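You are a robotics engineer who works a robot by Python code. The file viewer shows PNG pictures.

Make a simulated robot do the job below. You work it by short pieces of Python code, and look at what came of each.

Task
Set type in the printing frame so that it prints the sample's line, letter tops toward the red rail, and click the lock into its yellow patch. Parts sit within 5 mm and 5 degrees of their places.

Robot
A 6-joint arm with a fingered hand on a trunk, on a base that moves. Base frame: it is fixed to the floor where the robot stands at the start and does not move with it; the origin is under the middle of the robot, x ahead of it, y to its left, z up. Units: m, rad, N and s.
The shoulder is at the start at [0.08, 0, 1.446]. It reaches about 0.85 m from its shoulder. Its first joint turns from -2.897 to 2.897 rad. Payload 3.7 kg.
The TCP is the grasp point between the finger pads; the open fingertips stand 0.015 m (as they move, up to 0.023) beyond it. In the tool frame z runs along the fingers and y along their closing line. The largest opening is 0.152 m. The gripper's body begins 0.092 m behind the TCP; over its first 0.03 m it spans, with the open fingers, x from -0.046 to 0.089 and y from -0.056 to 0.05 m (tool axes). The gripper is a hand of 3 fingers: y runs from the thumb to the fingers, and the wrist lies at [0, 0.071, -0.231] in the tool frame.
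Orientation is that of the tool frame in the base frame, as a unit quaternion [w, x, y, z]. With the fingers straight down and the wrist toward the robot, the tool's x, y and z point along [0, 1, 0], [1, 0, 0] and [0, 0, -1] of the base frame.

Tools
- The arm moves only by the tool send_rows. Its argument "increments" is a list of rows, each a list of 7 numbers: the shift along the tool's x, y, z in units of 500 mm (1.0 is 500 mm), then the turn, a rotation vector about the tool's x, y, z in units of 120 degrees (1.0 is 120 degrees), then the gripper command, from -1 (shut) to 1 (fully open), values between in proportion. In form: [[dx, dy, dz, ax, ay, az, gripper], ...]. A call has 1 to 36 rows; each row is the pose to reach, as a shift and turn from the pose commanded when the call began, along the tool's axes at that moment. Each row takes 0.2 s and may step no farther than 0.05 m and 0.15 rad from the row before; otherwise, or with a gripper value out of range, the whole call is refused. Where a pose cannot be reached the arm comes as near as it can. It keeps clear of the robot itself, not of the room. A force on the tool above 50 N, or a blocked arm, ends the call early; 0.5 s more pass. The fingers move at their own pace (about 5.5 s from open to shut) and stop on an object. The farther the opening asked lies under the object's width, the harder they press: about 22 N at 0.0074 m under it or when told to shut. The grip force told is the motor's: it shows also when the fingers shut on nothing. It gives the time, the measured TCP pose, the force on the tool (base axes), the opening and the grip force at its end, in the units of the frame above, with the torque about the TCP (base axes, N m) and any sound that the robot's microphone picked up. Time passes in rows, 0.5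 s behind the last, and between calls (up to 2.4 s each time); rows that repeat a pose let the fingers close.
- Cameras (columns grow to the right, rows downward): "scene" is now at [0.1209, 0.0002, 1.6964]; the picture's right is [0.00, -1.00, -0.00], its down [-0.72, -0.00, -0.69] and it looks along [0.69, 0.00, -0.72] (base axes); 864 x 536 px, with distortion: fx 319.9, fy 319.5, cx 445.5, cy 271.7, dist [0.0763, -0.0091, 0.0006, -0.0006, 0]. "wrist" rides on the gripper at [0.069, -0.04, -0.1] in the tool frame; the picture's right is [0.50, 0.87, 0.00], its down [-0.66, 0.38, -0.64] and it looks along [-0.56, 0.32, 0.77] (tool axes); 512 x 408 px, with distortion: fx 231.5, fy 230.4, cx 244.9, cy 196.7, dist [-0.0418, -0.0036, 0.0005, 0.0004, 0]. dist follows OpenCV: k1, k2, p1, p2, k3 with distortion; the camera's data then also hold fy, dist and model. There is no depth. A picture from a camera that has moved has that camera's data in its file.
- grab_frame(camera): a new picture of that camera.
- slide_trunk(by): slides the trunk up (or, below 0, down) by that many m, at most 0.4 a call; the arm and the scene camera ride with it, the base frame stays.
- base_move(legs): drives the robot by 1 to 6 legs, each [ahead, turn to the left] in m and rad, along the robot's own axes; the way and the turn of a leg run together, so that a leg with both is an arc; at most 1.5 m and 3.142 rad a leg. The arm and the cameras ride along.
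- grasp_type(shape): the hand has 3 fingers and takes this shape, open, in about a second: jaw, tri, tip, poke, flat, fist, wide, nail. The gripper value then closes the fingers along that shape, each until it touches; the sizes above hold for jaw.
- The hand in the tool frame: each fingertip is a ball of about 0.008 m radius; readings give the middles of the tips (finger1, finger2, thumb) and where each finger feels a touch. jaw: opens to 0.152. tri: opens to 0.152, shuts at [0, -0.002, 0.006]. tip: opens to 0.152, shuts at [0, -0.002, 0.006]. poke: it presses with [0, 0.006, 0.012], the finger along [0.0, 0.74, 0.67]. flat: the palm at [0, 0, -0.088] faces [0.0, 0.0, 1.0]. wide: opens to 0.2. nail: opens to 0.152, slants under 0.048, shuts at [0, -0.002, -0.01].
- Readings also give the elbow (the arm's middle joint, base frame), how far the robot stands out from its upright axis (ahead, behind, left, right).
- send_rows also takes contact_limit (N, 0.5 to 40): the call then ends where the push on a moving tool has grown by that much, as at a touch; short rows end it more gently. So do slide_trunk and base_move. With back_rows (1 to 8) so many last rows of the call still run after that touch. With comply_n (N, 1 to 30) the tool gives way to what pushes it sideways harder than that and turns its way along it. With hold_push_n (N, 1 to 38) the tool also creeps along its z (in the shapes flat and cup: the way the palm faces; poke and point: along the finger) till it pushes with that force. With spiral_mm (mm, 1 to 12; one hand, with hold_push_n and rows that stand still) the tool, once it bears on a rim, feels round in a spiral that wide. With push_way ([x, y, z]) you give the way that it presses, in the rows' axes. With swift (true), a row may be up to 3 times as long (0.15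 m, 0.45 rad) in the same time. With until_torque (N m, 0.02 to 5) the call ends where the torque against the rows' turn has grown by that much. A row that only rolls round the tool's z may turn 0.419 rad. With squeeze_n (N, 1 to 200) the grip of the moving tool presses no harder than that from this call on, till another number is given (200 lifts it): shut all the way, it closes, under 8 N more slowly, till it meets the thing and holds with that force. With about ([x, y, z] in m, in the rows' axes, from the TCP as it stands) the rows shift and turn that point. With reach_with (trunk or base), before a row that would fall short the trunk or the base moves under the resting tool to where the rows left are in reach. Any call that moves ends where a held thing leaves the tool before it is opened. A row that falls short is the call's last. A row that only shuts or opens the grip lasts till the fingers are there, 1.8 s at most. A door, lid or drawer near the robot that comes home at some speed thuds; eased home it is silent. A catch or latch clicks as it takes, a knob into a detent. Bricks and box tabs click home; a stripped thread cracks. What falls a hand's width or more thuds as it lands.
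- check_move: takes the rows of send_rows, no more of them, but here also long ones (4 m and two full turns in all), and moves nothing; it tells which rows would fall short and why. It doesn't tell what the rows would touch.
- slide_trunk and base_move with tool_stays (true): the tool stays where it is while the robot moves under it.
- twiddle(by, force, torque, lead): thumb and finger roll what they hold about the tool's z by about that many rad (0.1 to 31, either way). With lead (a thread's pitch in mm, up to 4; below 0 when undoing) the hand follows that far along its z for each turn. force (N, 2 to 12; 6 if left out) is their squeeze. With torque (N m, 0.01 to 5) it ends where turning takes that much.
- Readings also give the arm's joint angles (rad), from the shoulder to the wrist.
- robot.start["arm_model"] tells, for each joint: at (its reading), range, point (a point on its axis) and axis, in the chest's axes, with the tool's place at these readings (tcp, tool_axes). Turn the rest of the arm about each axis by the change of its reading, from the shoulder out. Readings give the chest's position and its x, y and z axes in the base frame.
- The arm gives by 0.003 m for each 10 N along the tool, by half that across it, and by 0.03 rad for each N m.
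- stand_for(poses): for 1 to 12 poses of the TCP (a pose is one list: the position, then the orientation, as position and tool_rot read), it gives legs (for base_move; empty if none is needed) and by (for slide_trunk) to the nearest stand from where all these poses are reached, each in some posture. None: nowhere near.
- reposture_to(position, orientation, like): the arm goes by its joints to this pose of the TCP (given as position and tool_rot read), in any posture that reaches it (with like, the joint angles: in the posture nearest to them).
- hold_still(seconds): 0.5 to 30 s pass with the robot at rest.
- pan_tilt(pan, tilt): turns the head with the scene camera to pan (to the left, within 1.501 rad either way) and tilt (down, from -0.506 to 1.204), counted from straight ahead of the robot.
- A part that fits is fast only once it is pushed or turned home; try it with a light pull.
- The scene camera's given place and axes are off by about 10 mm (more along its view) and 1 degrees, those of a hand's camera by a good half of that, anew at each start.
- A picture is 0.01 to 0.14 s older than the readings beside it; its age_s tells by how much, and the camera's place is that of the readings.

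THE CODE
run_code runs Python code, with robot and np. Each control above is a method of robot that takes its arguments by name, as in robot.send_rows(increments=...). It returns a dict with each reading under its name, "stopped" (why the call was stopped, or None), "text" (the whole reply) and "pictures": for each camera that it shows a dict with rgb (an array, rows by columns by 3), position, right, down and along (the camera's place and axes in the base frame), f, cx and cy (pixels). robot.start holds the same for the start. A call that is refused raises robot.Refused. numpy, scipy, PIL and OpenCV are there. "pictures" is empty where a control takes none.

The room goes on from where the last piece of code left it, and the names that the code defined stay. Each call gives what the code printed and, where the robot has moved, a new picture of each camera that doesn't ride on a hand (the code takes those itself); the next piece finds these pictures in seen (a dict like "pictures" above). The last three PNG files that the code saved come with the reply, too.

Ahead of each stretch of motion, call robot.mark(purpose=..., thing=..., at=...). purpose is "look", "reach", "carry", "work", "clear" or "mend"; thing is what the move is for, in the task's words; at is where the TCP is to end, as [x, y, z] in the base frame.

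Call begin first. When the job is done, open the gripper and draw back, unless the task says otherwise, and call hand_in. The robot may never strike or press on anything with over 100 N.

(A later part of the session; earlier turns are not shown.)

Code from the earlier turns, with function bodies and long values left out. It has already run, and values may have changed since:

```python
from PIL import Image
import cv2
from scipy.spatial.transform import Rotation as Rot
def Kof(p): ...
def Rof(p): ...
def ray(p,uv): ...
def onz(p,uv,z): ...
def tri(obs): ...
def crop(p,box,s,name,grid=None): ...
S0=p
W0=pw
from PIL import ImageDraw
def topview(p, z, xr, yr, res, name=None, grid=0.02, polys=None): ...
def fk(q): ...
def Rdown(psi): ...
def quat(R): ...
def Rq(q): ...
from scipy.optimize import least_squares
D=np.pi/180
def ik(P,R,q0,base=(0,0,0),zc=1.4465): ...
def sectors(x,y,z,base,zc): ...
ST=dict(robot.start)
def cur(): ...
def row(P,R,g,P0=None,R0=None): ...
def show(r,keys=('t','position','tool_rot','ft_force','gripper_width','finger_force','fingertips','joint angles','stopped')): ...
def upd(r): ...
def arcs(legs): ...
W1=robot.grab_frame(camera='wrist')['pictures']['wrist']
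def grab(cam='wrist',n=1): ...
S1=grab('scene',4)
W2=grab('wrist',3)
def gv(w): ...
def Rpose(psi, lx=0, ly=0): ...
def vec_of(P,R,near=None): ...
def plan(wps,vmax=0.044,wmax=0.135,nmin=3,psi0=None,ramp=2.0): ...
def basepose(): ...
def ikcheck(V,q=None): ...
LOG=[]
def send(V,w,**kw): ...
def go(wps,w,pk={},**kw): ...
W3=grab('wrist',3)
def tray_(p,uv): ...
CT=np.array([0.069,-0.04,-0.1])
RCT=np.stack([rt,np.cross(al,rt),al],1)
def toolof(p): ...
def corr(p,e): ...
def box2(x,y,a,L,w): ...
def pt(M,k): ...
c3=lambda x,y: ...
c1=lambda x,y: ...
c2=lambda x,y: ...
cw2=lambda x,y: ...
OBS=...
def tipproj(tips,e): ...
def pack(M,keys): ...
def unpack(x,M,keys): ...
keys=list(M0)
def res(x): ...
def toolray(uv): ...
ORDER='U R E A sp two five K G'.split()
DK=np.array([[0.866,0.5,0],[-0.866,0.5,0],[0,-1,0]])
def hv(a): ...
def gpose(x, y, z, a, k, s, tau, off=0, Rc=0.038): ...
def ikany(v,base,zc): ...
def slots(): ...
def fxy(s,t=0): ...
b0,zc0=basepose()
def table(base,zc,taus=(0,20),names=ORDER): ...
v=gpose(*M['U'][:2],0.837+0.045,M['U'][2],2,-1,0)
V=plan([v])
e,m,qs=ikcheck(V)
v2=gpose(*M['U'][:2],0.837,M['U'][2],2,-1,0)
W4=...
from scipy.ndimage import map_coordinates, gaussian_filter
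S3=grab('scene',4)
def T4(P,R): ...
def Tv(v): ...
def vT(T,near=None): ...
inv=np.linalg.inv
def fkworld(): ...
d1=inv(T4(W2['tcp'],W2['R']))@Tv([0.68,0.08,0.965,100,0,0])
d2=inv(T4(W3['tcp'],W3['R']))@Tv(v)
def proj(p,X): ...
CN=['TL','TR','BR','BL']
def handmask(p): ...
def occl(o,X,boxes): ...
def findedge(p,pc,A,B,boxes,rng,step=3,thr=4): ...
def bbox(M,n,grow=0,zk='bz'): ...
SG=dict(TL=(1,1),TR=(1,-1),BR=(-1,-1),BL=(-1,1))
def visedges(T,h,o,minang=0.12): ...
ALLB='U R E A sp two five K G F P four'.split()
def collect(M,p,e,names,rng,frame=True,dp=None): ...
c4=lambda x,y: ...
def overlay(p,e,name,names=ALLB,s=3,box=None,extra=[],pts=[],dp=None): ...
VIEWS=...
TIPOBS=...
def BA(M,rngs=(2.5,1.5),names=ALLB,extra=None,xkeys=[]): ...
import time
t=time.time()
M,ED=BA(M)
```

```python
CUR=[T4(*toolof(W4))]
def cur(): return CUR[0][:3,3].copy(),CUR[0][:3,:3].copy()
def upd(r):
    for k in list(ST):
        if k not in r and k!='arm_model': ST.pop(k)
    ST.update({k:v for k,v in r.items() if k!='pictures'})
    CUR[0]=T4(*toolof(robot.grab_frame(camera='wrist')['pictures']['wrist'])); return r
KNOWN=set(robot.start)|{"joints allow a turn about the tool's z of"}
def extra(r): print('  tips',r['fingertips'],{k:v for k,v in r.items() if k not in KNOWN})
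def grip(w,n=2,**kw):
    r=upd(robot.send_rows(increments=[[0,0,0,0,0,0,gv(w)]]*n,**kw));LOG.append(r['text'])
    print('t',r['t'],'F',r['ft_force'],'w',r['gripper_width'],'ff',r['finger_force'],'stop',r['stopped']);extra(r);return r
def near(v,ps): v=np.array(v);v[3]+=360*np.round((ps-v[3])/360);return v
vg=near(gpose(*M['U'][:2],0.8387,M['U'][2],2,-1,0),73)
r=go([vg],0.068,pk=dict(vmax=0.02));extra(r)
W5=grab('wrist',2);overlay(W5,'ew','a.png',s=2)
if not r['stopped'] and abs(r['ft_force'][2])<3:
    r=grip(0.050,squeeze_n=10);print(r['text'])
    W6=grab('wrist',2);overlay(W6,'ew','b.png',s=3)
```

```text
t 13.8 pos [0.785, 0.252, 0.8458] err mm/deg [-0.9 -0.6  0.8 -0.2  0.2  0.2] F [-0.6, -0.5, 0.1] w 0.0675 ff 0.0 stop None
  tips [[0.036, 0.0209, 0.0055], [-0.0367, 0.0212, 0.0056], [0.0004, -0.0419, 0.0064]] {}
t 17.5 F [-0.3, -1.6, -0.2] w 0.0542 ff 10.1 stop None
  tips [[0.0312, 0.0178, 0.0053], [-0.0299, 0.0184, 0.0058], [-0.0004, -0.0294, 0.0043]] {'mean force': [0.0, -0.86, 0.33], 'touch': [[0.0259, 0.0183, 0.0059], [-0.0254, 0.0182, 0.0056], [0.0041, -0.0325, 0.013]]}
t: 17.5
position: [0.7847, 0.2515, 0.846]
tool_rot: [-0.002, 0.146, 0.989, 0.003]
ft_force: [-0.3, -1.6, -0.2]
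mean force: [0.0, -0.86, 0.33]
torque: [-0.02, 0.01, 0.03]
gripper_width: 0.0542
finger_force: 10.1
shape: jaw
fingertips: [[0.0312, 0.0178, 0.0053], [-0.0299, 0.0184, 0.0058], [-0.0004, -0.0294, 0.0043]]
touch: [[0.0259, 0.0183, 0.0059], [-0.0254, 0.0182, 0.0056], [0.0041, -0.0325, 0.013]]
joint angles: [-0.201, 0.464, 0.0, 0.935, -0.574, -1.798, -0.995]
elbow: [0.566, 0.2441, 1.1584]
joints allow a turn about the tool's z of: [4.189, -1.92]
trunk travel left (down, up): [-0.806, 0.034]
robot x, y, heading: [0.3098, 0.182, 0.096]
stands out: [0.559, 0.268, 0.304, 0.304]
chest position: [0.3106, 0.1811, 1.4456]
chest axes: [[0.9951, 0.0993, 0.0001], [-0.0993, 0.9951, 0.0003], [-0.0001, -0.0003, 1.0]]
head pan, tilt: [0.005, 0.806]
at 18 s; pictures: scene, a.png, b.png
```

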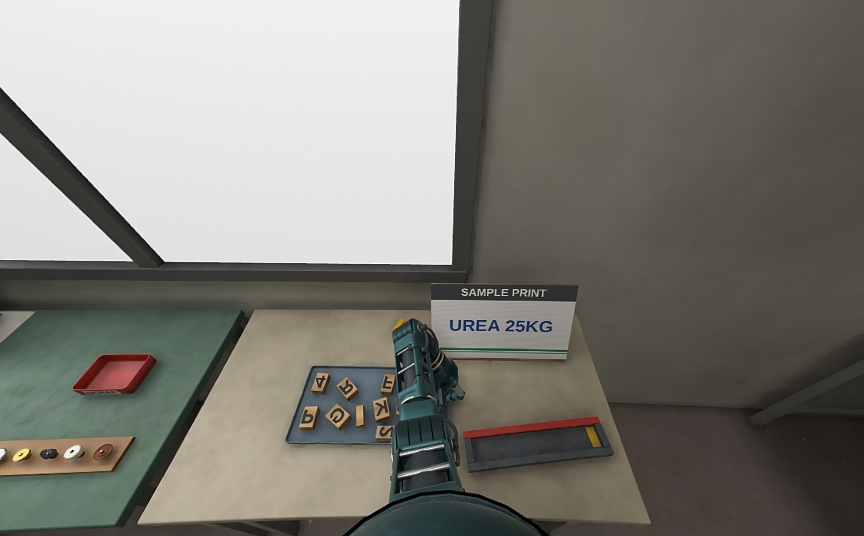

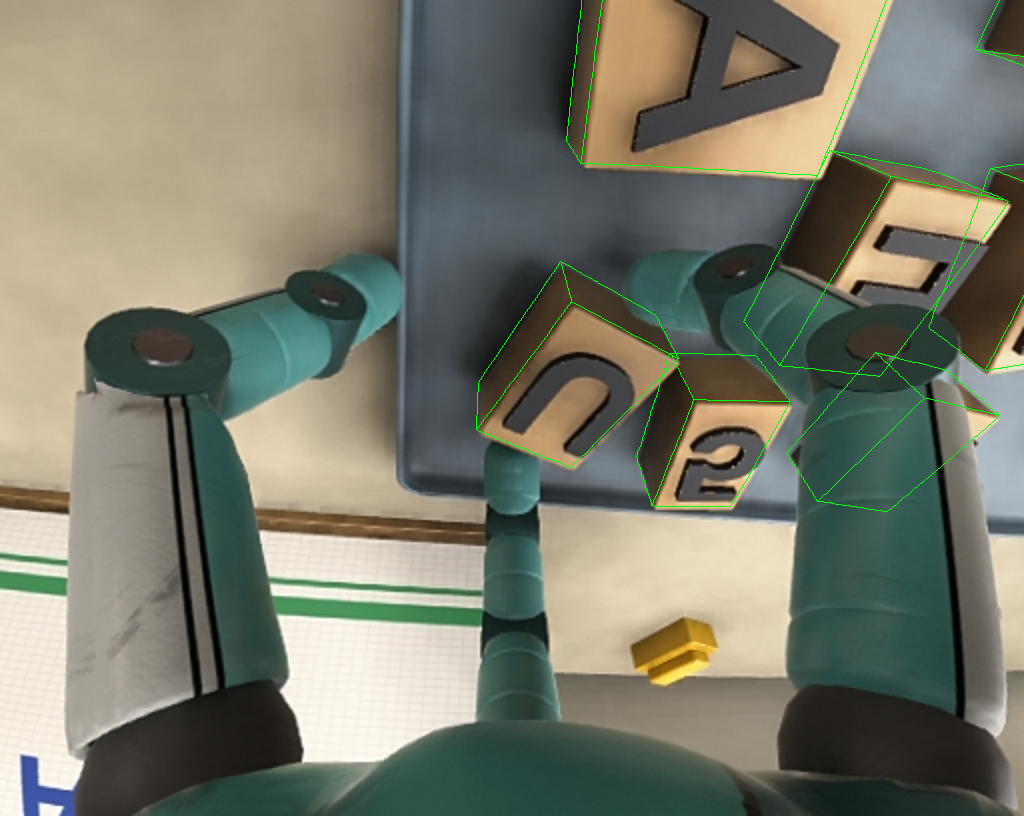

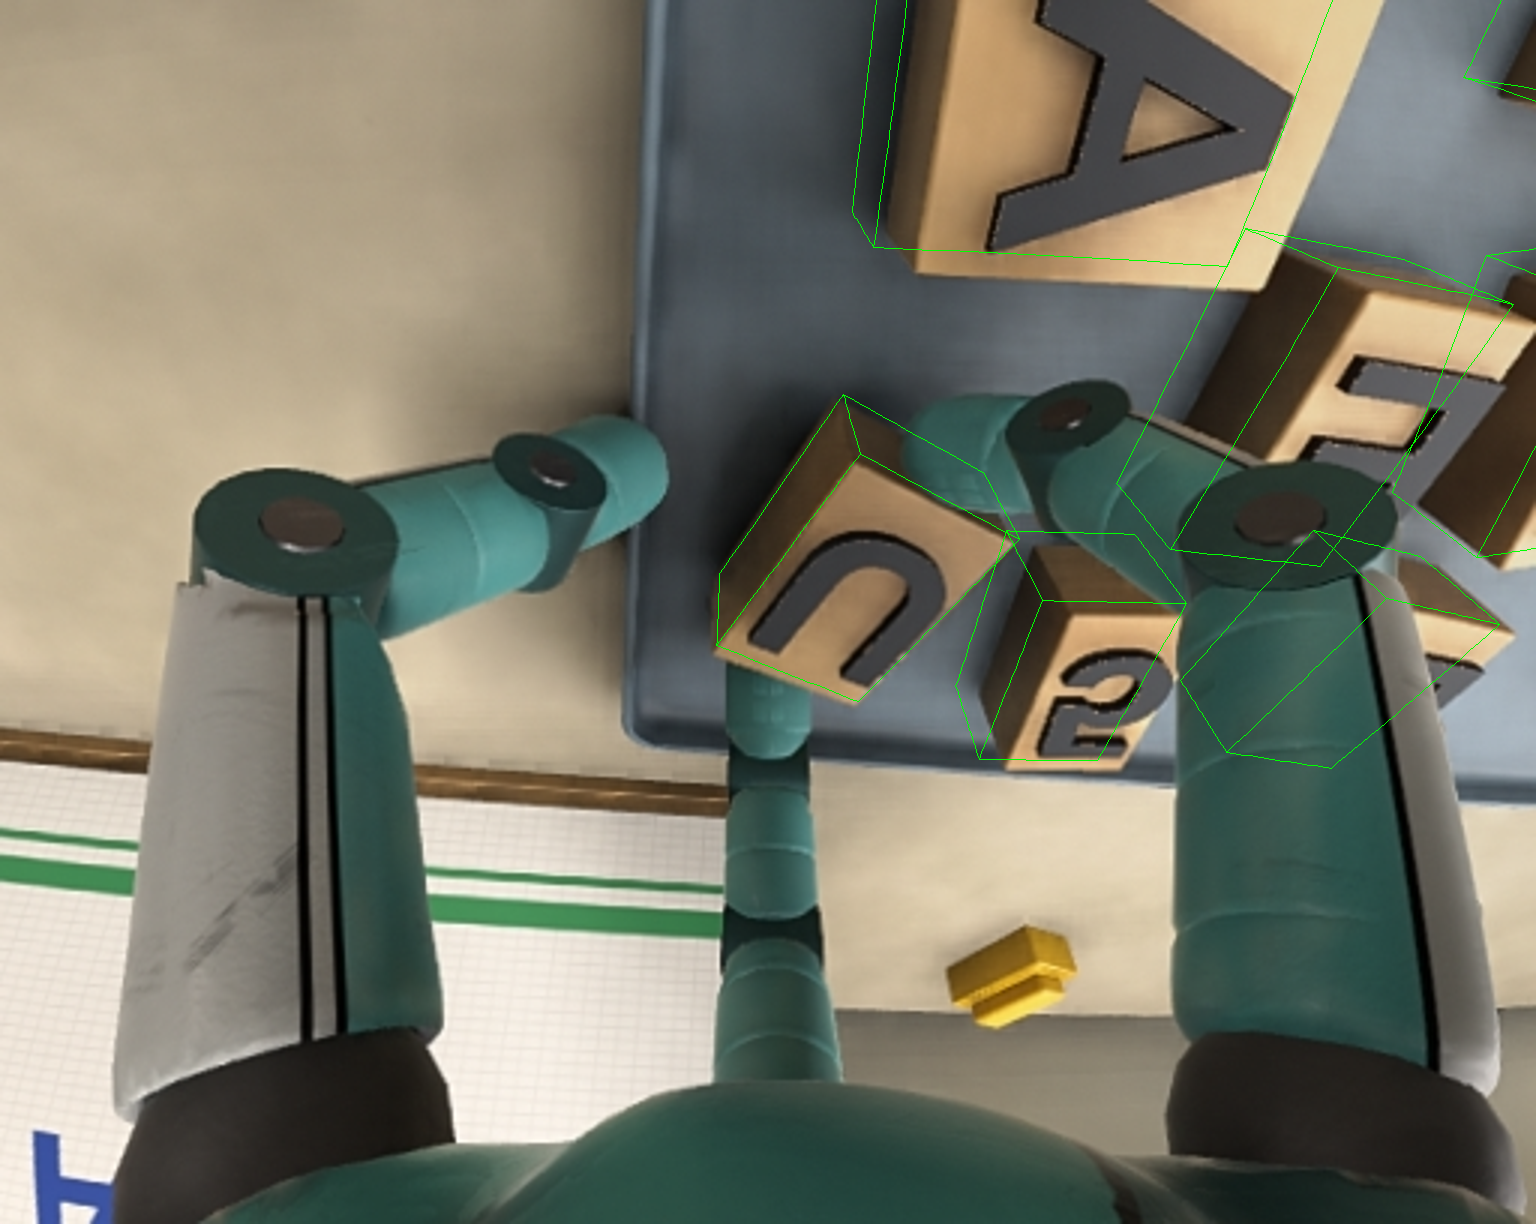

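```python
def bcorner(T,h,c,l): return T[:3,3]+T[:3,:3]@(h*[SG[c][0],SG[c][1],2*l-1])
def fitbox(p,T0,h0,sig,rngs=(6,3,1.5),boxes=[],e='ew',sh=(1e-6,0.001,1e-6),thr=5):
    # sig: prior sigmas of shift (box axes) and turn
    pc=corr(p,M[e]);x=np.zeros(9)
    def mk(x): return T0@T4(x[:3],Rot.from_rotvec(x[3:6]).as_matrix()),h0+x[6:]/2
    for rng in rngs:
        T,h=mk(x);ed=[]
        for a,b in visedges(T,h,pc['position']):
            fd=findedge(p,pc,bcorner(T,h,*a),bcorner(T,h,*b),boxes,rng,thr=thr)
            if fd: ed.append((a,b,*map(np.array,zip(*fd))))
        UV=np.concatenate([z[3] for z in ed]);NN=np.concatenate([z[4] for z in ed])
        def f(x):
            T,h=mk(x);X=np.concatenate([bcorner(T,h,*a)+np.outer(fr,bcorner(T,h,*b)-bcorner(T,h,*a)) for a,b,fr,_,_ in ed])
            return np.r_[((proj(pc,X)-UV)*NN).sum(1)/(0.4*rng),x/np.r_[sig,sh]]
        s=least_squares(f,x,loss='soft_l1',x_scale=np.r_[sig,sh]);x=s.x
    T,h=mk(x);print('  fit n',len(UV),'med px %.2f'%(np.median(np.abs(s.fun[:-9]))*0.4*rng),'d mm',(x[:3]*1e3).round(1),'deg',(x[3:6]/D).round(1),'size',(2e3*h).round(1))
    return T,h,UV
def segs_of(T,h,p,e='ew'): return [(bcorner(T,h,*a),bcorner(T,h,*b)) for a,b in visedges(T,h,corr(p,M[e])['position'],0)]
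T,h,UV=fitbox(W6,*bbox(M,'U'),[.003,.003,.001,.02,.02,.05])
HT=inv(T4(*toolof(W6)))@T;HH=h
def Tslot(s,dz=0,t=0,h=None):
    return T4(np.r_[fxy(s,t),M['fz'][1]+(HH[2] if h is None else h)+dz],Rot.from_euler('z',M['fr'][2]*D).as_matrix())
sU=slots()['U']
vp=vT(Tslot(sU,0.022)@inv(HT),103);print(vp)
v0=vT(CUR[0],73)
robot.mark(purpose='carry',thing='type U',at=[float(a) for a in vT(Tslot(sU)@inv(HT))[:3]])
up=lambda v,dz:np.array(v)+[0,0,dz,0,0,0]
r=go([up(v0,0.03),np.r_[v0[:3]*0.75+vp[:3]*0.25,82,0,0]+[0,0,0.05,0,0,0],up(vp,0.012)*[1,1,1,1,1,1]+[0,0.012,0,0,0,0],vp],0.050);extra(r)
W7=grab('wrist',3)
T,h,UV=fitbox(W7,CUR[0]@HT,HH,[.002,.003,.003,.2,.03,.05])
overlay(W7,'ew','a.png',names=[],extra=segs_of(T,h,W7),pts=UV)
```

```text
fit n 121 med px 0.18 d mm [ 0.9 -1.3  1.2] deg [-1.4  0.3  0.4] size [49.3 34.1 23.5]
[  0.7335  -0.1299   0.878  103.4213   1.4307   0.2996]
t 20.5 pos [0.736, -0.1311, 0.8775] err mm/deg [ 4.7 -0.9 -0.4  0.4 -0.1 -0.1] F [0.8, -0.4, -0.5] w 0.0542 ff 9.7 stop None
  tips [[0.0312, 0.0178, 0.0053], [-0.0299, 0.0184, 0.0058], [-0.0006, -0.028, 0.0031]] {'touch': [[0.0249, 0.0182, 0.0063], [-0.0256, 0.0176, 0.0055], None]}
  fit n 120 med px 0.26 d mm [-0.3 -0.   0.3] deg [-0.5  0.3 -0. ] size [49.3 34.2 23.5]
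at 21 s; pictures: scene, a.png
```

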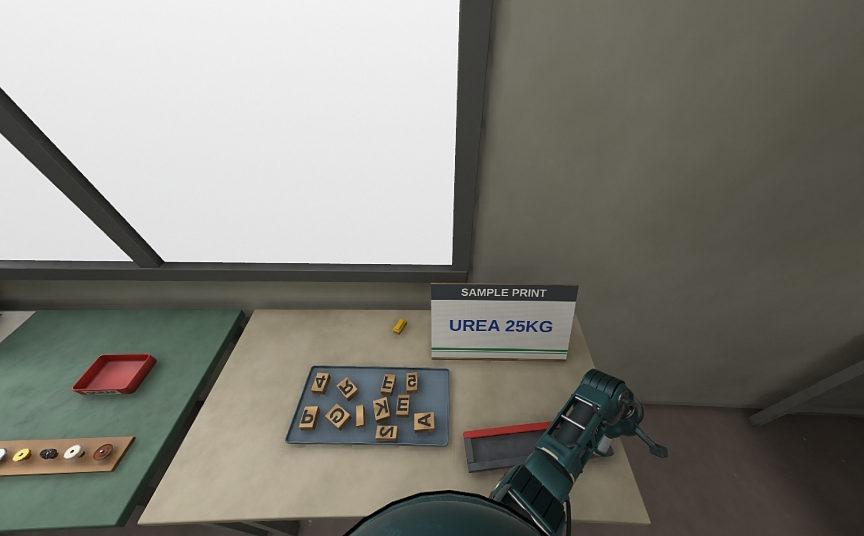

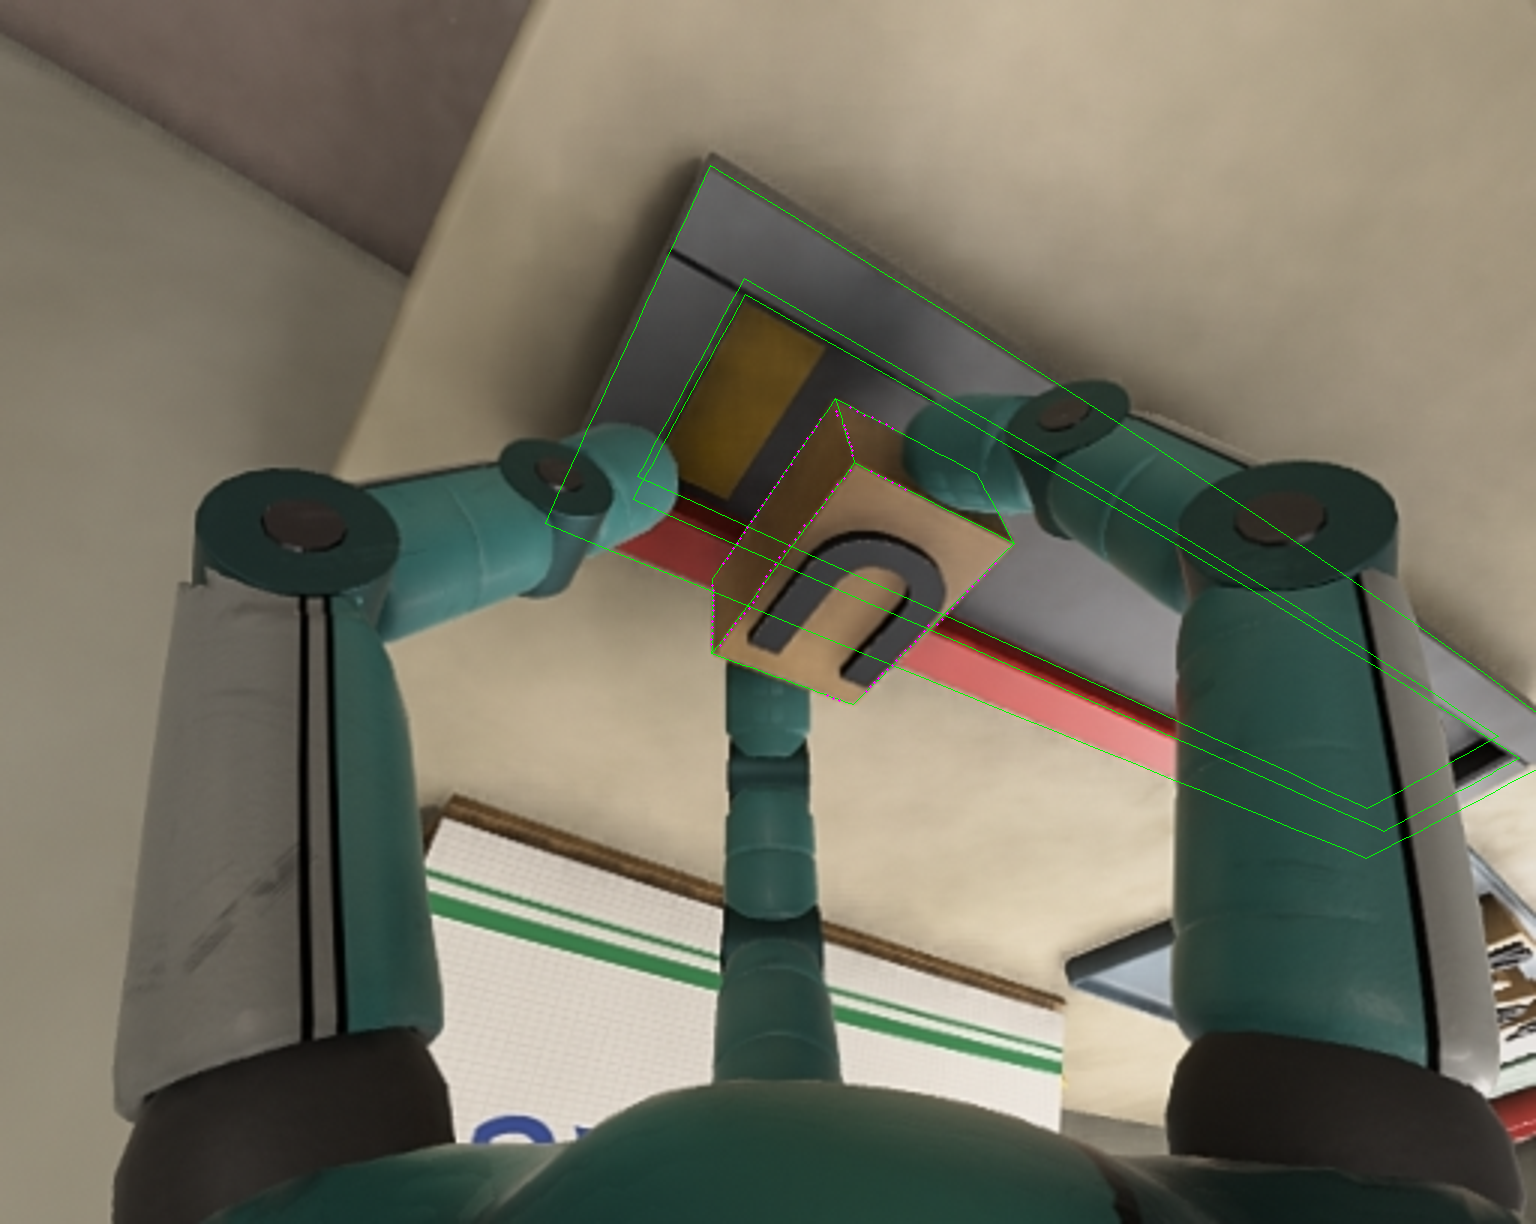

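```python
HT=inv(CUR[0])@T;HH=h
def gam(p,g=0.6): q=dict(p);q['rgb']=((p['rgb']/255.)**g*255).astype('u1');return q
crop(gam(W7),(170,35,350,215),6,'a.png',10)
crop(W6,(305,295,370,350),14,'b.png',10)
crop(gam(W1),(220,275,380,335),8,'c.png',10)
```

```text
at 21 s; pictures: a.png, b.png, c.png
```

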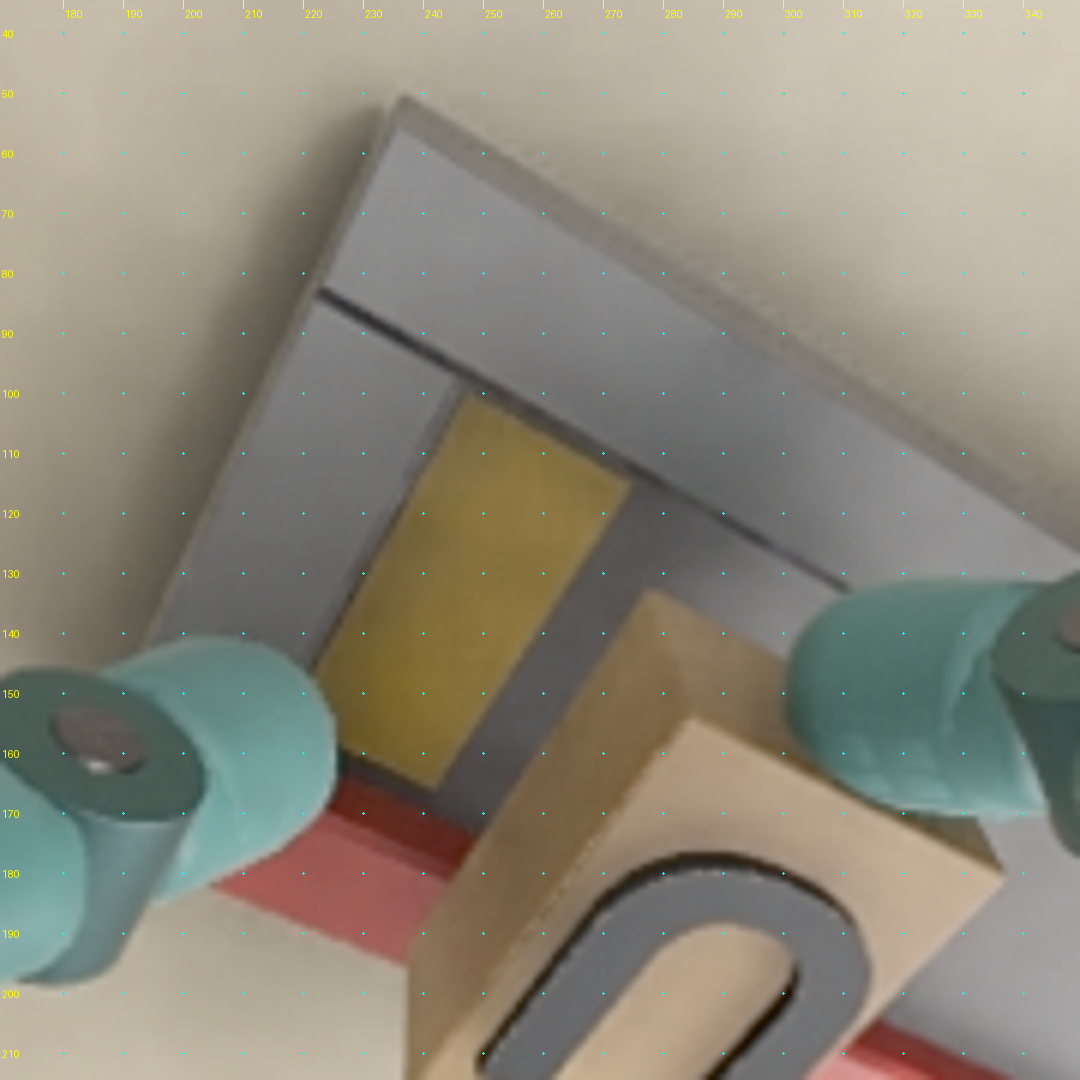

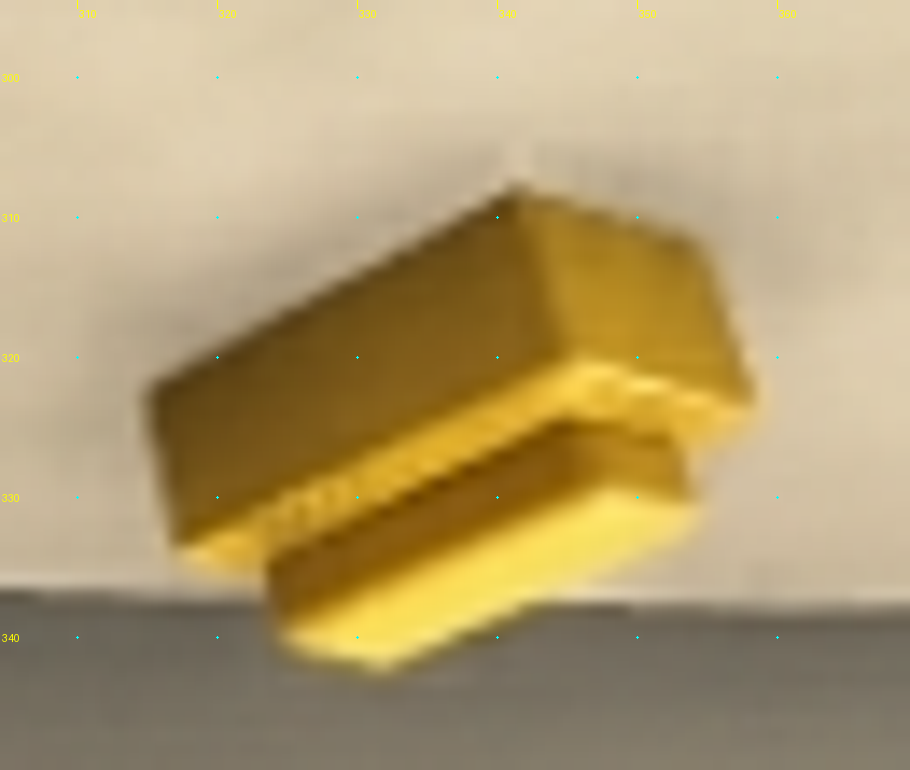

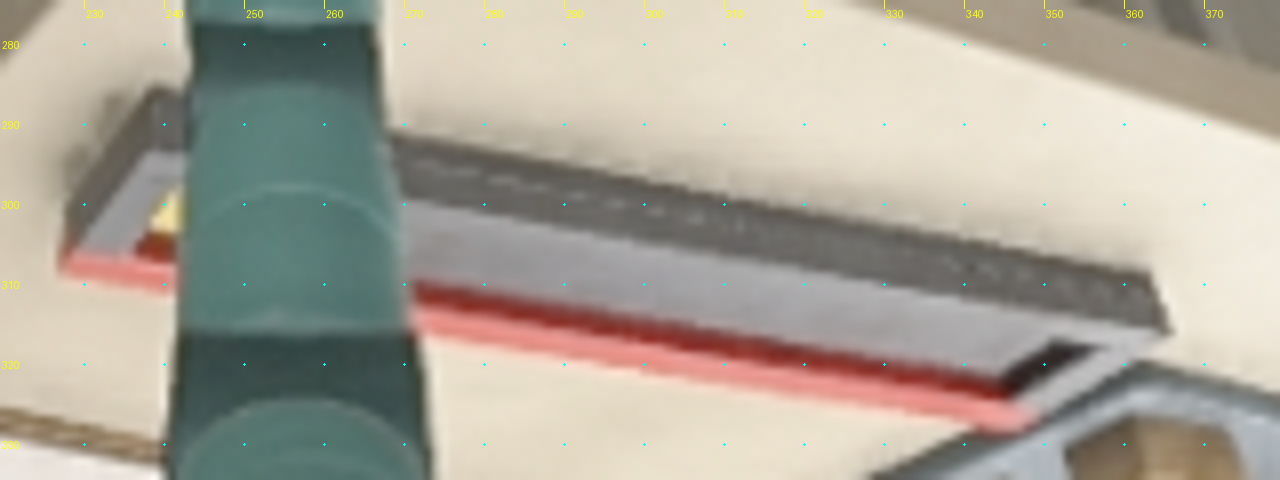

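```python
M['ch']=np.array([0.002,0.002]);M['lock']=np.array([0.987,0.41,-20,0.022,0.048]);M['lz']=np.array([0.820,0.836,0.844]);M['rid']=np.array([0.036,0.010]);M['pa']=np.array([-0.146,0.046,0.019])
def pt(M,k):
    o,c,lv=k
    if o=='tc': return np.r_[M['tc'],M['fz'][0]]
    if o=='fo': return np.r_[box2(*M['fr'],*M['fd'][:2])[c],M['fz'][lv]]
    if o=='fi': return np.r_[box2(*M['fr'],*M['fd'][2:])[c],M['fz'][lv]-(M['ch'][1] if lv==2 else 0)]
    if o=='fc': return np.r_[box2(*M['fr'],*(M['fd'][2:]+2*M['ch'][0]))[c],M['fz'][2]]
    if o=='pa': return np.r_[box2(*(M['fr'][:2]+M['pa'][0]*hv(M['fr'][2]+90)[:2]),M['fr'][2],*M['pa'][1:])[c],M['fz'][1]+0.0002]
    if o=='lock': b=M[o];return np.r_[box2(*b[:3],b[4],b[3])[c],M['lz'][lv]]
    if o=='rid': return np.r_[box2(*M['lock'][:3],*M['rid'])[c],M['lz'][lv]]
    b=M[o];return np.r_[box2(*b[:3],M['L'][0],b[3])[c],M['bz'][lv]]
def frame_edges(M,o,e):
    Tf=T4(np.r_[M['fr'][:2],M['fz'][2]],Rot.from_euler('z',M['fr'][2]*D).as_matrix());a=Tf[:3,:3].T@(o-Tf[:3,3])
    E=[(('fo',x[0],2*x[1]),('fo',y[0],2*y[1])) for x,y in visedges(Tf,np.r_[M['fd'][:2]/2,0],o,0.09)]
    if e=='ew':
        ins=np.array([M['fd'][2]/2-a[0],M['fd'][3]/2+a[1],M['fd'][2]/2+a[0],M['fd'][3]/2-a[1]])/a[2]
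        for i in range(4):
            c0,c1=CN[i],CN[(i+1)%4]
            if ins[i]>0.35:
                E.append((('fi',c0,1),('fi',c1,1)))
                if ins[i]<1.2: E.append((('fc',c0,2),('fc',c1,2)))
            if ins[i]>-0.05 or i==3: E.append((('pa',c0,1),('pa',c1,1)))
    return E
def collect(M,p,e,names,rng,frame=True,dp=None):
    pc=corr(p,M[e]+(M[dp] if dp else 0));out=[];o=pc['position'];ob=p.get('boxes',[])
    for n in names:
        bx=[bbox(M,m,0.0015) for m in names if m!=n]+ob
        for a,b in visedges(*bbox(M,n),o):
            if e=='es' and a[1]+b[1]<2: continue
            ka,kb=(n,)+a,(n,)+b;fd=findedge(p,pc,pt(M,ka),pt(M,kb),bx,rng)
            if fd: out.append((ka,kb,*map(np.array,zip(*fd))))
    if frame:
        for ka,kb in frame_edges(M,o,e):
            fd=findedge(p,pc,pt(M,ka),pt(M,kb),ob,rng,thr=2.5)
            if fd: out.append((ka,kb,*map(np.array,zip(*fd))))
    return out
W7['boxes']=[(CUR[0]@HT,HH+0.002)]
VIEWS+=[(W5,'ew',ALLB,'d5'),(W7,'ew',[],'d7')]
M,ED=BA(M,rngs=(3,2,1.25),xkeys=['ch','pa'])
cl=lambda x,y:(305+x/14-.5,295+y/14-.5);cs=lambda x,y:(380+x/14-.5,305+y/14-.5)
LOB=[(W6,'ew',{('lock','BR',0):cl(520,184),('lock','BL',0):cl(706,243),('lock','TR',0):cl(142,390),('lock','TR',1):cl(173,552),('lock','BR',1):cl(574,352),('lock','BL',1):cl(762,402),('rid','BR',1):cl(570,413),('rid','BR',2):cl(597,488),('rid','BL',2):cl(702,508),('rid','TR',1):cl(262,566),('rid','TR',2):cl(277,641),('rid','TL',2):cl(385,673)}),
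 (S1,'es',{('lock','BL',1):cs(173,355),('lock','BR',1):cs(257,387),('lock','BR',0):cs(272,420),('lock','TR',1):cs(370,218),('lock','TR',0):cs(383,250)})]
lk=['lock','lz','rid']
s=least_squares(lambda x:np.r_[np.concatenate([(proj(corr(p,M[e]),[pt(unpack(x,M,lk),k) for k in ob])-np.array(list(ob.values()))).ravel()/.5 for p,e,ob in LOB]),(x[5]-0.8195)/0.001],pack(M,lk),x_scale='jac');M=unpack(s.x,M,lk)
print({k:M[k] for k in lk},s.fun.round(1),np.sqrt(np.diag(inv(s.jac.T@s.jac))))
print('sum of widths',sum(M[n][3] for n in ORDER))
overlay(gam(W7),'ew','a.png',names=[],s=5,box=(170,35,420,270),pts=np.concatenate([z[3] for z in ED[-1]]),dp='d7')
```

```text
ew [-0.0031  0.0032  0.0055  0.0048 -0.0201  0.0063] [0.0005 0.0005 0.0012 0.0014 0.0018 0.0019]
es [ 0.0025 -0.0053 -0.0048 -0.0088 -0.0123 -0.0151] [0.0042 0.0041 0.0027 0.0046 0.0042 0.0029]
fr [ 0.7036  0.0024 13.814 ] [0.0007 0.0008 0.1189]
fd [0.0829 0.3472 0.0512 0.317 ] [0.0002 0.0012 0.0005 0.0017]
fz [0.8191 0.8292 0.8397] [0.0012 0.0012 0.0012]
bz [0.8208 0.8444] [0.0012 0.0012]
L [0.0497] [0.0002]
U [  0.7948   0.2733 -16.5943   0.0349] [0.0009 0.0007 0.1687 0.0001]
R [  0.7732   0.4992 232.6018   0.0354] [0.0013 0.0013 0.3538 0.001 ]
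E [  0.7458   0.3381 185.6969   0.0308] [0.001  0.0008 0.2624 0.0001]
A [  0.712    0.2765 100.536    0.0388] [0.0009 0.0007 0.1693 0.0002]
sp [ 0.7083  0.4416 18.0994  0.0182] [0.0011 0.0011 1.2598 0.0006]
two [ 0.677   0.3632 94.9699  0.0289] [0.001  0.001  1.1215 0.0007]
five [ 0.8099  0.3269 10.7404  0.0287] [0.001  0.0008 0.1993 0.0001]
K [ 0.7302  0.3923 23.9194  0.0357] [0.001  0.001  0.2101 0.0002]
G [ 0.7014  0.4974 61.031   0.0389] [0.0013 0.0013 1.2403 0.001 ]
F [  0.7978   0.3912 179.6494   0.0314] [0.0011 0.001  0.9201 0.0006]
P [  0.6921   0.5688 187.5548   0.0339] [0.0014 0.0016 1.2173 0.0008]
four [  0.7816   0.5766 182.4232   0.0324] [0.0015 0.0016 1.352  0.0008]
d0 [ 0.0012  0.0005 -0.0019  0.0025  0.0032  0.0015] 
d2 [ 0.0003 -0.0008  0.0004  0.0013 -0.     -0.0005] 
d3 [-0.0002  0.     -0.0003  0.0002 -0.0006 -0.0002] 
d4 [ 0.0006  0.0011 -0.0006 -0.0011 -0.0001  0.0001] 
ds0 [-0.0012 -0.0007  0.0008 -0.0015  0.0002 -0.002 ] 
ds1 [ 0.      0.     -0.     -0.0001 -0.0003 -0.0003] 
ds3 [ 0.      0.     -0.      0.0001  0.0002  0.0004] 
d5 [-0.0002 -0.0003  0.0002 -0.0004  0.0007  0.0013] 
d7 [-0.0002 -0.      0.0001  0.0004 -0.0001 -0.0005] 
ch [ -0.0005 428.1694] [0.0003 0.    ]
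pa [-0.1449  0.044   0.0192] [0.2292 0.0007 0.4584]
rms 0.4200899127473826 2344
{'lock': array([  0.9946,   0.4102, -16.4301,   0.0228,   0.0508]), 'lz': array([0.8169, 0.8316, 0.8392]), 'rid': array([0.0396, 0.0122])} [ 0.2  0.6  0.3 -0.3  0.1  1.4  0.4  1.6 -0.1  1.3  0.5  1.2  0.1 -2.3  0.2  0.3  0.1  1.  -0.3 -1.9  0.4  0.1 -0.6 -1.5  0.9 -0.   1.5  0.3  0.3  0.6  0.8
 -0.2 -0.3  0.4 -2.6] [0.0009 0.0006 0.7231 0.0007 0.0007 0.0005 0.0005 0.0004 0.0008 0.0007]
sum of widths 0.29009117401673284
at 21 s; pictures: a.png
```

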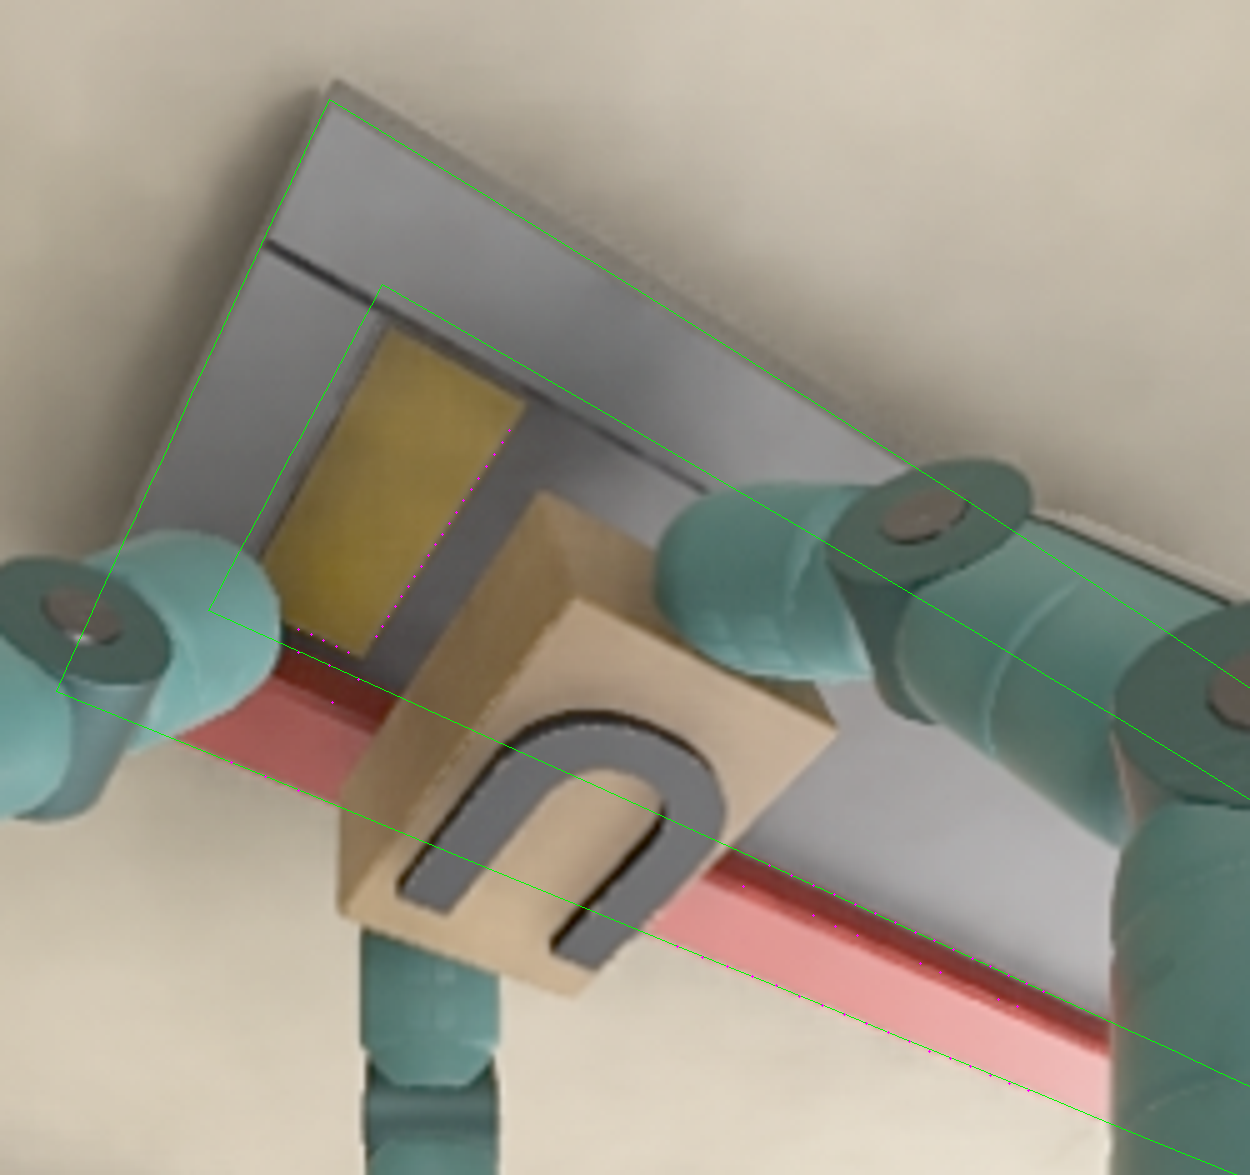

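```python
M['ch']=np.array([0.001,0.002])
def f3(s,t,z): return np.r_[fxy(s,t),z]
def tofr(X): d=np.array(X)[:2]-M['fr'][:2];return np.array([d@hv(M['fr'][2]+90)[:2],d@hv(M['fr'][2])[:2],X[2]])
def prof(p,dp,axis,rng_,others,z):
    pc=corr(p,M['ew']+(M[dp] if dp else 0));xs=np.arange(*rng_,0.0001);acc=0
    for o in others:
        uv=proj(pc,[f3(o,x,z) if axis=='t' else f3(x,o,z) for x in xs])
        acc=acc+np.stack([map_coordinates(p['rgb'][...,j].astype(float),[uv[:,1],uv[:,0]],order=3) for j in range(3)],1)/len(others)
    g=np.linalg.norm(np.gradient(gaussian_filter(acc,(1.5,0)),axis=0),axis=1)*10;sg=np.sign(np.gradient(acc.sum(1)))
    print(axis,'cam',tofr(pc['position']).round(4),[(round(xs[j]*1e3,1).item(),int(g[j]*sg[j])) for j in range(1,len(g)-1) if g[j]>g[j-1] and g[j]>=g[j+1] and g[j]>4])
z2=M['fz'][2]
prof(W7,'d7','t',(-0.05,-0.015),np.linspace(-0.12,-0.105,15),z2)
prof(W7,'d7','t',(-0.05,-0.015),np.linspace(-0.170,-0.162,15),z2)
prof(W7,'d7','t',(0.01,0.05),np.linspace(-0.04,0.02,30),z2)
prof(W7,'d7','t',(0.01,0.05),np.linspace(-0.143,-0.133,20),z2)
prof(W7,'d7','s',(-0.185,-0.125),np.linspace(-0.02,0.0,20),z2)
prof(W3,'d3','t',(-0.05,0.05),np.linspace(0.06,0.12,40),z2)
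prof(W2,'d2','t',(-0.05,0.05),np.linspace(-0.12,-0.05,40),z2)
prof(W2,'d2','t',(-0.05,0.05),np.linspace(-0.170,-0.162,15),z2)
Tb=T4(*toolof(corr(W7,M['d7'])))@HT;print('block',tofr(Tb[:3,3]),Rot.from_matrix(Tb[:3,:3]).as_euler('zyx')/D)
```

```text
t cam [-0.1799 -0.0604  0.9742] [(-48.7, -11), (-46.9, -11), (-43.6, -27), (-42.4, 5), (-41.8, -5), (-40.9, 65), (-30.7, -10), (-29.3, -9), (-26.6, -34), (-25.5, 39), (-24.4, -5), (-16.6, -17)]
t cam [-0.1799 -0.0604  0.9742] [(-49.7, -4), (-48.9, -5), (-47.3, -7), (-46.2, -11), (-44.4, 7), (-43.6, -87), (-42.4, 9), (-41.6, -6), (-40.9, 61), (-40.2, -5), (-28.8, -4), (-27.6, 5), (-26.5, -134), (-25.2, 129), (-24.2, -15)]
t cam [-0.1799 -0.0604  0.9742] [(15.4, -11), (19.4, -67), (21.1, 9), (24.7, 58), (27.1, 89), (29.0, -9), (41.6, 38)]
t cam [-0.1799 -0.0604  0.9742] [(16.2, -25), (19.4, 12), (24.7, 29), (25.9, -5), (27.2, 38), (28.5, -4), (41.5, 61), (42.9, -9)]
s cam [-0.1799 -0.0604  0.9742] [(-184.2, -5), (-181.0, -15), (-177.9, -8), (-175.5, -8), (-174.4, 42), (-173.1, 23), (-158.9, -24), (-157.8, -39), (-157.0, 46), (-154.4, 4), (-153.6, 4), (-151.9, 4), (-151.1, 4), (-138.5, -53), (-130.9, 25), (-128.0, 4)]
t cam [ 0.0455 -0.0677  1.0605] [(-49.5, -10), (-48.3, -10), (-42.8, -4), (-41.4, 54), (-40.1, -4), (-27.0, -31), (-25.6, 6), (16.9, -7), (21.2, -31), (24.7, 39), (26.9, 45), (41.4, 40)]
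t cam [-0.2036 -0.11    1.0883] [(-49.6, -5), (-46.6, -24), (-41.4, 59), (-39.5, -5), (-27.4, -20), (-25.4, 10), (14.2, -5), (20.1, -46), (24.7, 52), (27.0, 30), (29.3, -4), (41.5, 31)]
t cam [-0.2036 -0.11    1.0883] [(-49.6, -6), (-46.6, -47), (-44.4, 6), (-43.1, -5), (-41.5, 54), (-26.8, -77), (-25.3, 85), (-23.7, -10), (25.4, -31), (27.1, 38), (39.6, -12), (41.4, 46), (49.5, 4)]
block [-0.1185  0.0035  0.8651] [14.2655  0.05   -0.6179]
at 21 s; pictures: none, as the robot has not moved
```

```python
M['fd'][2:]=[0.051,0.3152];M['ch']=np.array([0.0015,0.0013]);M['pa']=np.array([-0.1453,0.044,0.020])
def fitframe(p,boxes=[],rngs=(3,1.5)):
    # frame pose (x,y,yaw,dz) as seen in this picture
    pc=corr(p,M['ew']);x=np.zeros(4)
    def mk(x): N=dict(M);N['fr']=M['fr']+x[:3];N['fz']=M['fz']+x[3];return N
    for rng in rngs:
        N=mk(x);ed=[];E=frame_edges(N,pc['position'],'ew')
        for ka,kb in E:
            if ka[0]=='fc' and rng>2: continue
            A,B=pt(N,ka),pt(N,kb);ns=3 if np.linalg.norm(B-A)>0.2 else 1
            for i in range(ns):
                fd=findedge(p,pc,A+(B-A)*i/ns,A+(B-A)*(i+1)/ns,boxes,rng,thr=3)
                if fd: fr,uv,n=map(np.array,zip(*fd));ed.append((ka,kb,(fr+i)/ns,uv,n))
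        UV=np.concatenate([z[3] for z in ed]);NN=np.concatenate([z[4] for z in ed])
        def f(x):
            N=mk(x);X=np.concatenate([pt(N,a)+np.outer(fr,pt(N,b)-pt(N,a)) for a,b,fr,_,_ in ed])
            return np.r_[((proj(pc,X)-UV)*NN).sum(1)/(0.5*rng),x/[.001,.001,.2,.0005]]
        s=least_squares(f,x,loss='soft_l1',x_scale=[.001,.001,.2,.001]);x=s.x
    print('  frame n',len(UV),'med %.2f'%(np.median(np.abs(s.fun))*0.5*rng),(x*[1e3,1e3,1,1e3]).round(2))
    N=mk(x);return T4(np.r_[N['fr'][:2],N['fz'][1]],Rot.from_euler('z',N['fr'][2]*D).as_matrix()),UV
def inframe(TF,T,h):
    A=inv(TF)@T;print('  in frame: t %.1f s %.1f bottom %.1f'%(A[0,3]*1e3,A[1,3]*1e3,(A[2,3]-h[2])*1e3),'ypr',(Rot.from_matrix(A[:3,:3]).as_euler('ZYX')/D).round(1),'faces %.1f %.1f'%((A[1,3]-h[1])*1e3,(A[1,3]+h[1])*1e3));return A
def vslot(TF,s,dz,t=0): return vT(TF@T4([t,s,HH[2]+dz],np.eye(3))@inv(HT),vT(CUR[0])[3])
T,HH,UV=fitbox(W7,CUR[0]@HT,bbox(M,'U')[1],[.002,.003,.003,.05,.03,.05],rngs=(3,1.5));HT=inv(CUR[0])@T
TF,UV2=fitframe(W7,[(T,HH+0.002)]);inframe(TF,T,HH);print('block centre in tool',HT[:3,3])
sU=-0.128
robot.mark(purpose='carry',thing='type U',at=[float(a) for a in vslot(TF,sU,0)[:3]])
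r=go([vslot(TF,sU,0.0135)],0.05,pk=dict(vmax=0.015))
W8=grab('wrist',3)
T,HH,UV=fitbox(W8,CUR[0]@HT,HH,[.002,.003,.003,.05,.03,.05],rngs=(3,1.5));HT=inv(CUR[0])@T
TF,UV2=fitframe(W8,[(T,HH+0.002)]);inframe(TF,T,HH)
overlay(gam(W8),'ew','a.png',names=[],pts=np.r_[UV,UV2])
```

```text
fit n 122 med px 0.28 d mm [ 0.4  0.5 -0.7] deg [-0.  -0.1 -0.1] size [49.7 34.5 23.6]
  frame n 126 med 0.06 [ 0.09  0.24 -0.06  0.07]
  in frame: t 3.8 s -118.1 bottom 23.6 ypr [ 0.4  0.1 -0.6] faces -135.3 -100.8
block centre in tool [-0.0019  0.0195  0.0135]
t 21.4 pos [0.7323, -0.1423, 0.8679] err mm/deg [-3.1  0.2 -0.   0.1 -0.1 -0.1] F [0.1, -0.1, -1.3] w 0.0542 ff 10.1 stop None
  fit n 122 med px 0.17 d mm [-0.4 -0.4  0.7] deg [0.3 0.5 0.3] size [49.7 34.4 23.6]
  frame n 185 med 0.08 [-1.39 -0.21  0.11 -0.47]
  in frame: t -2.2 s -127.4 bottom 14.7 ypr [0.2 0.4 0.2] faces -144.6 -110.2
at 21 s; pictures: scene, a.png
```

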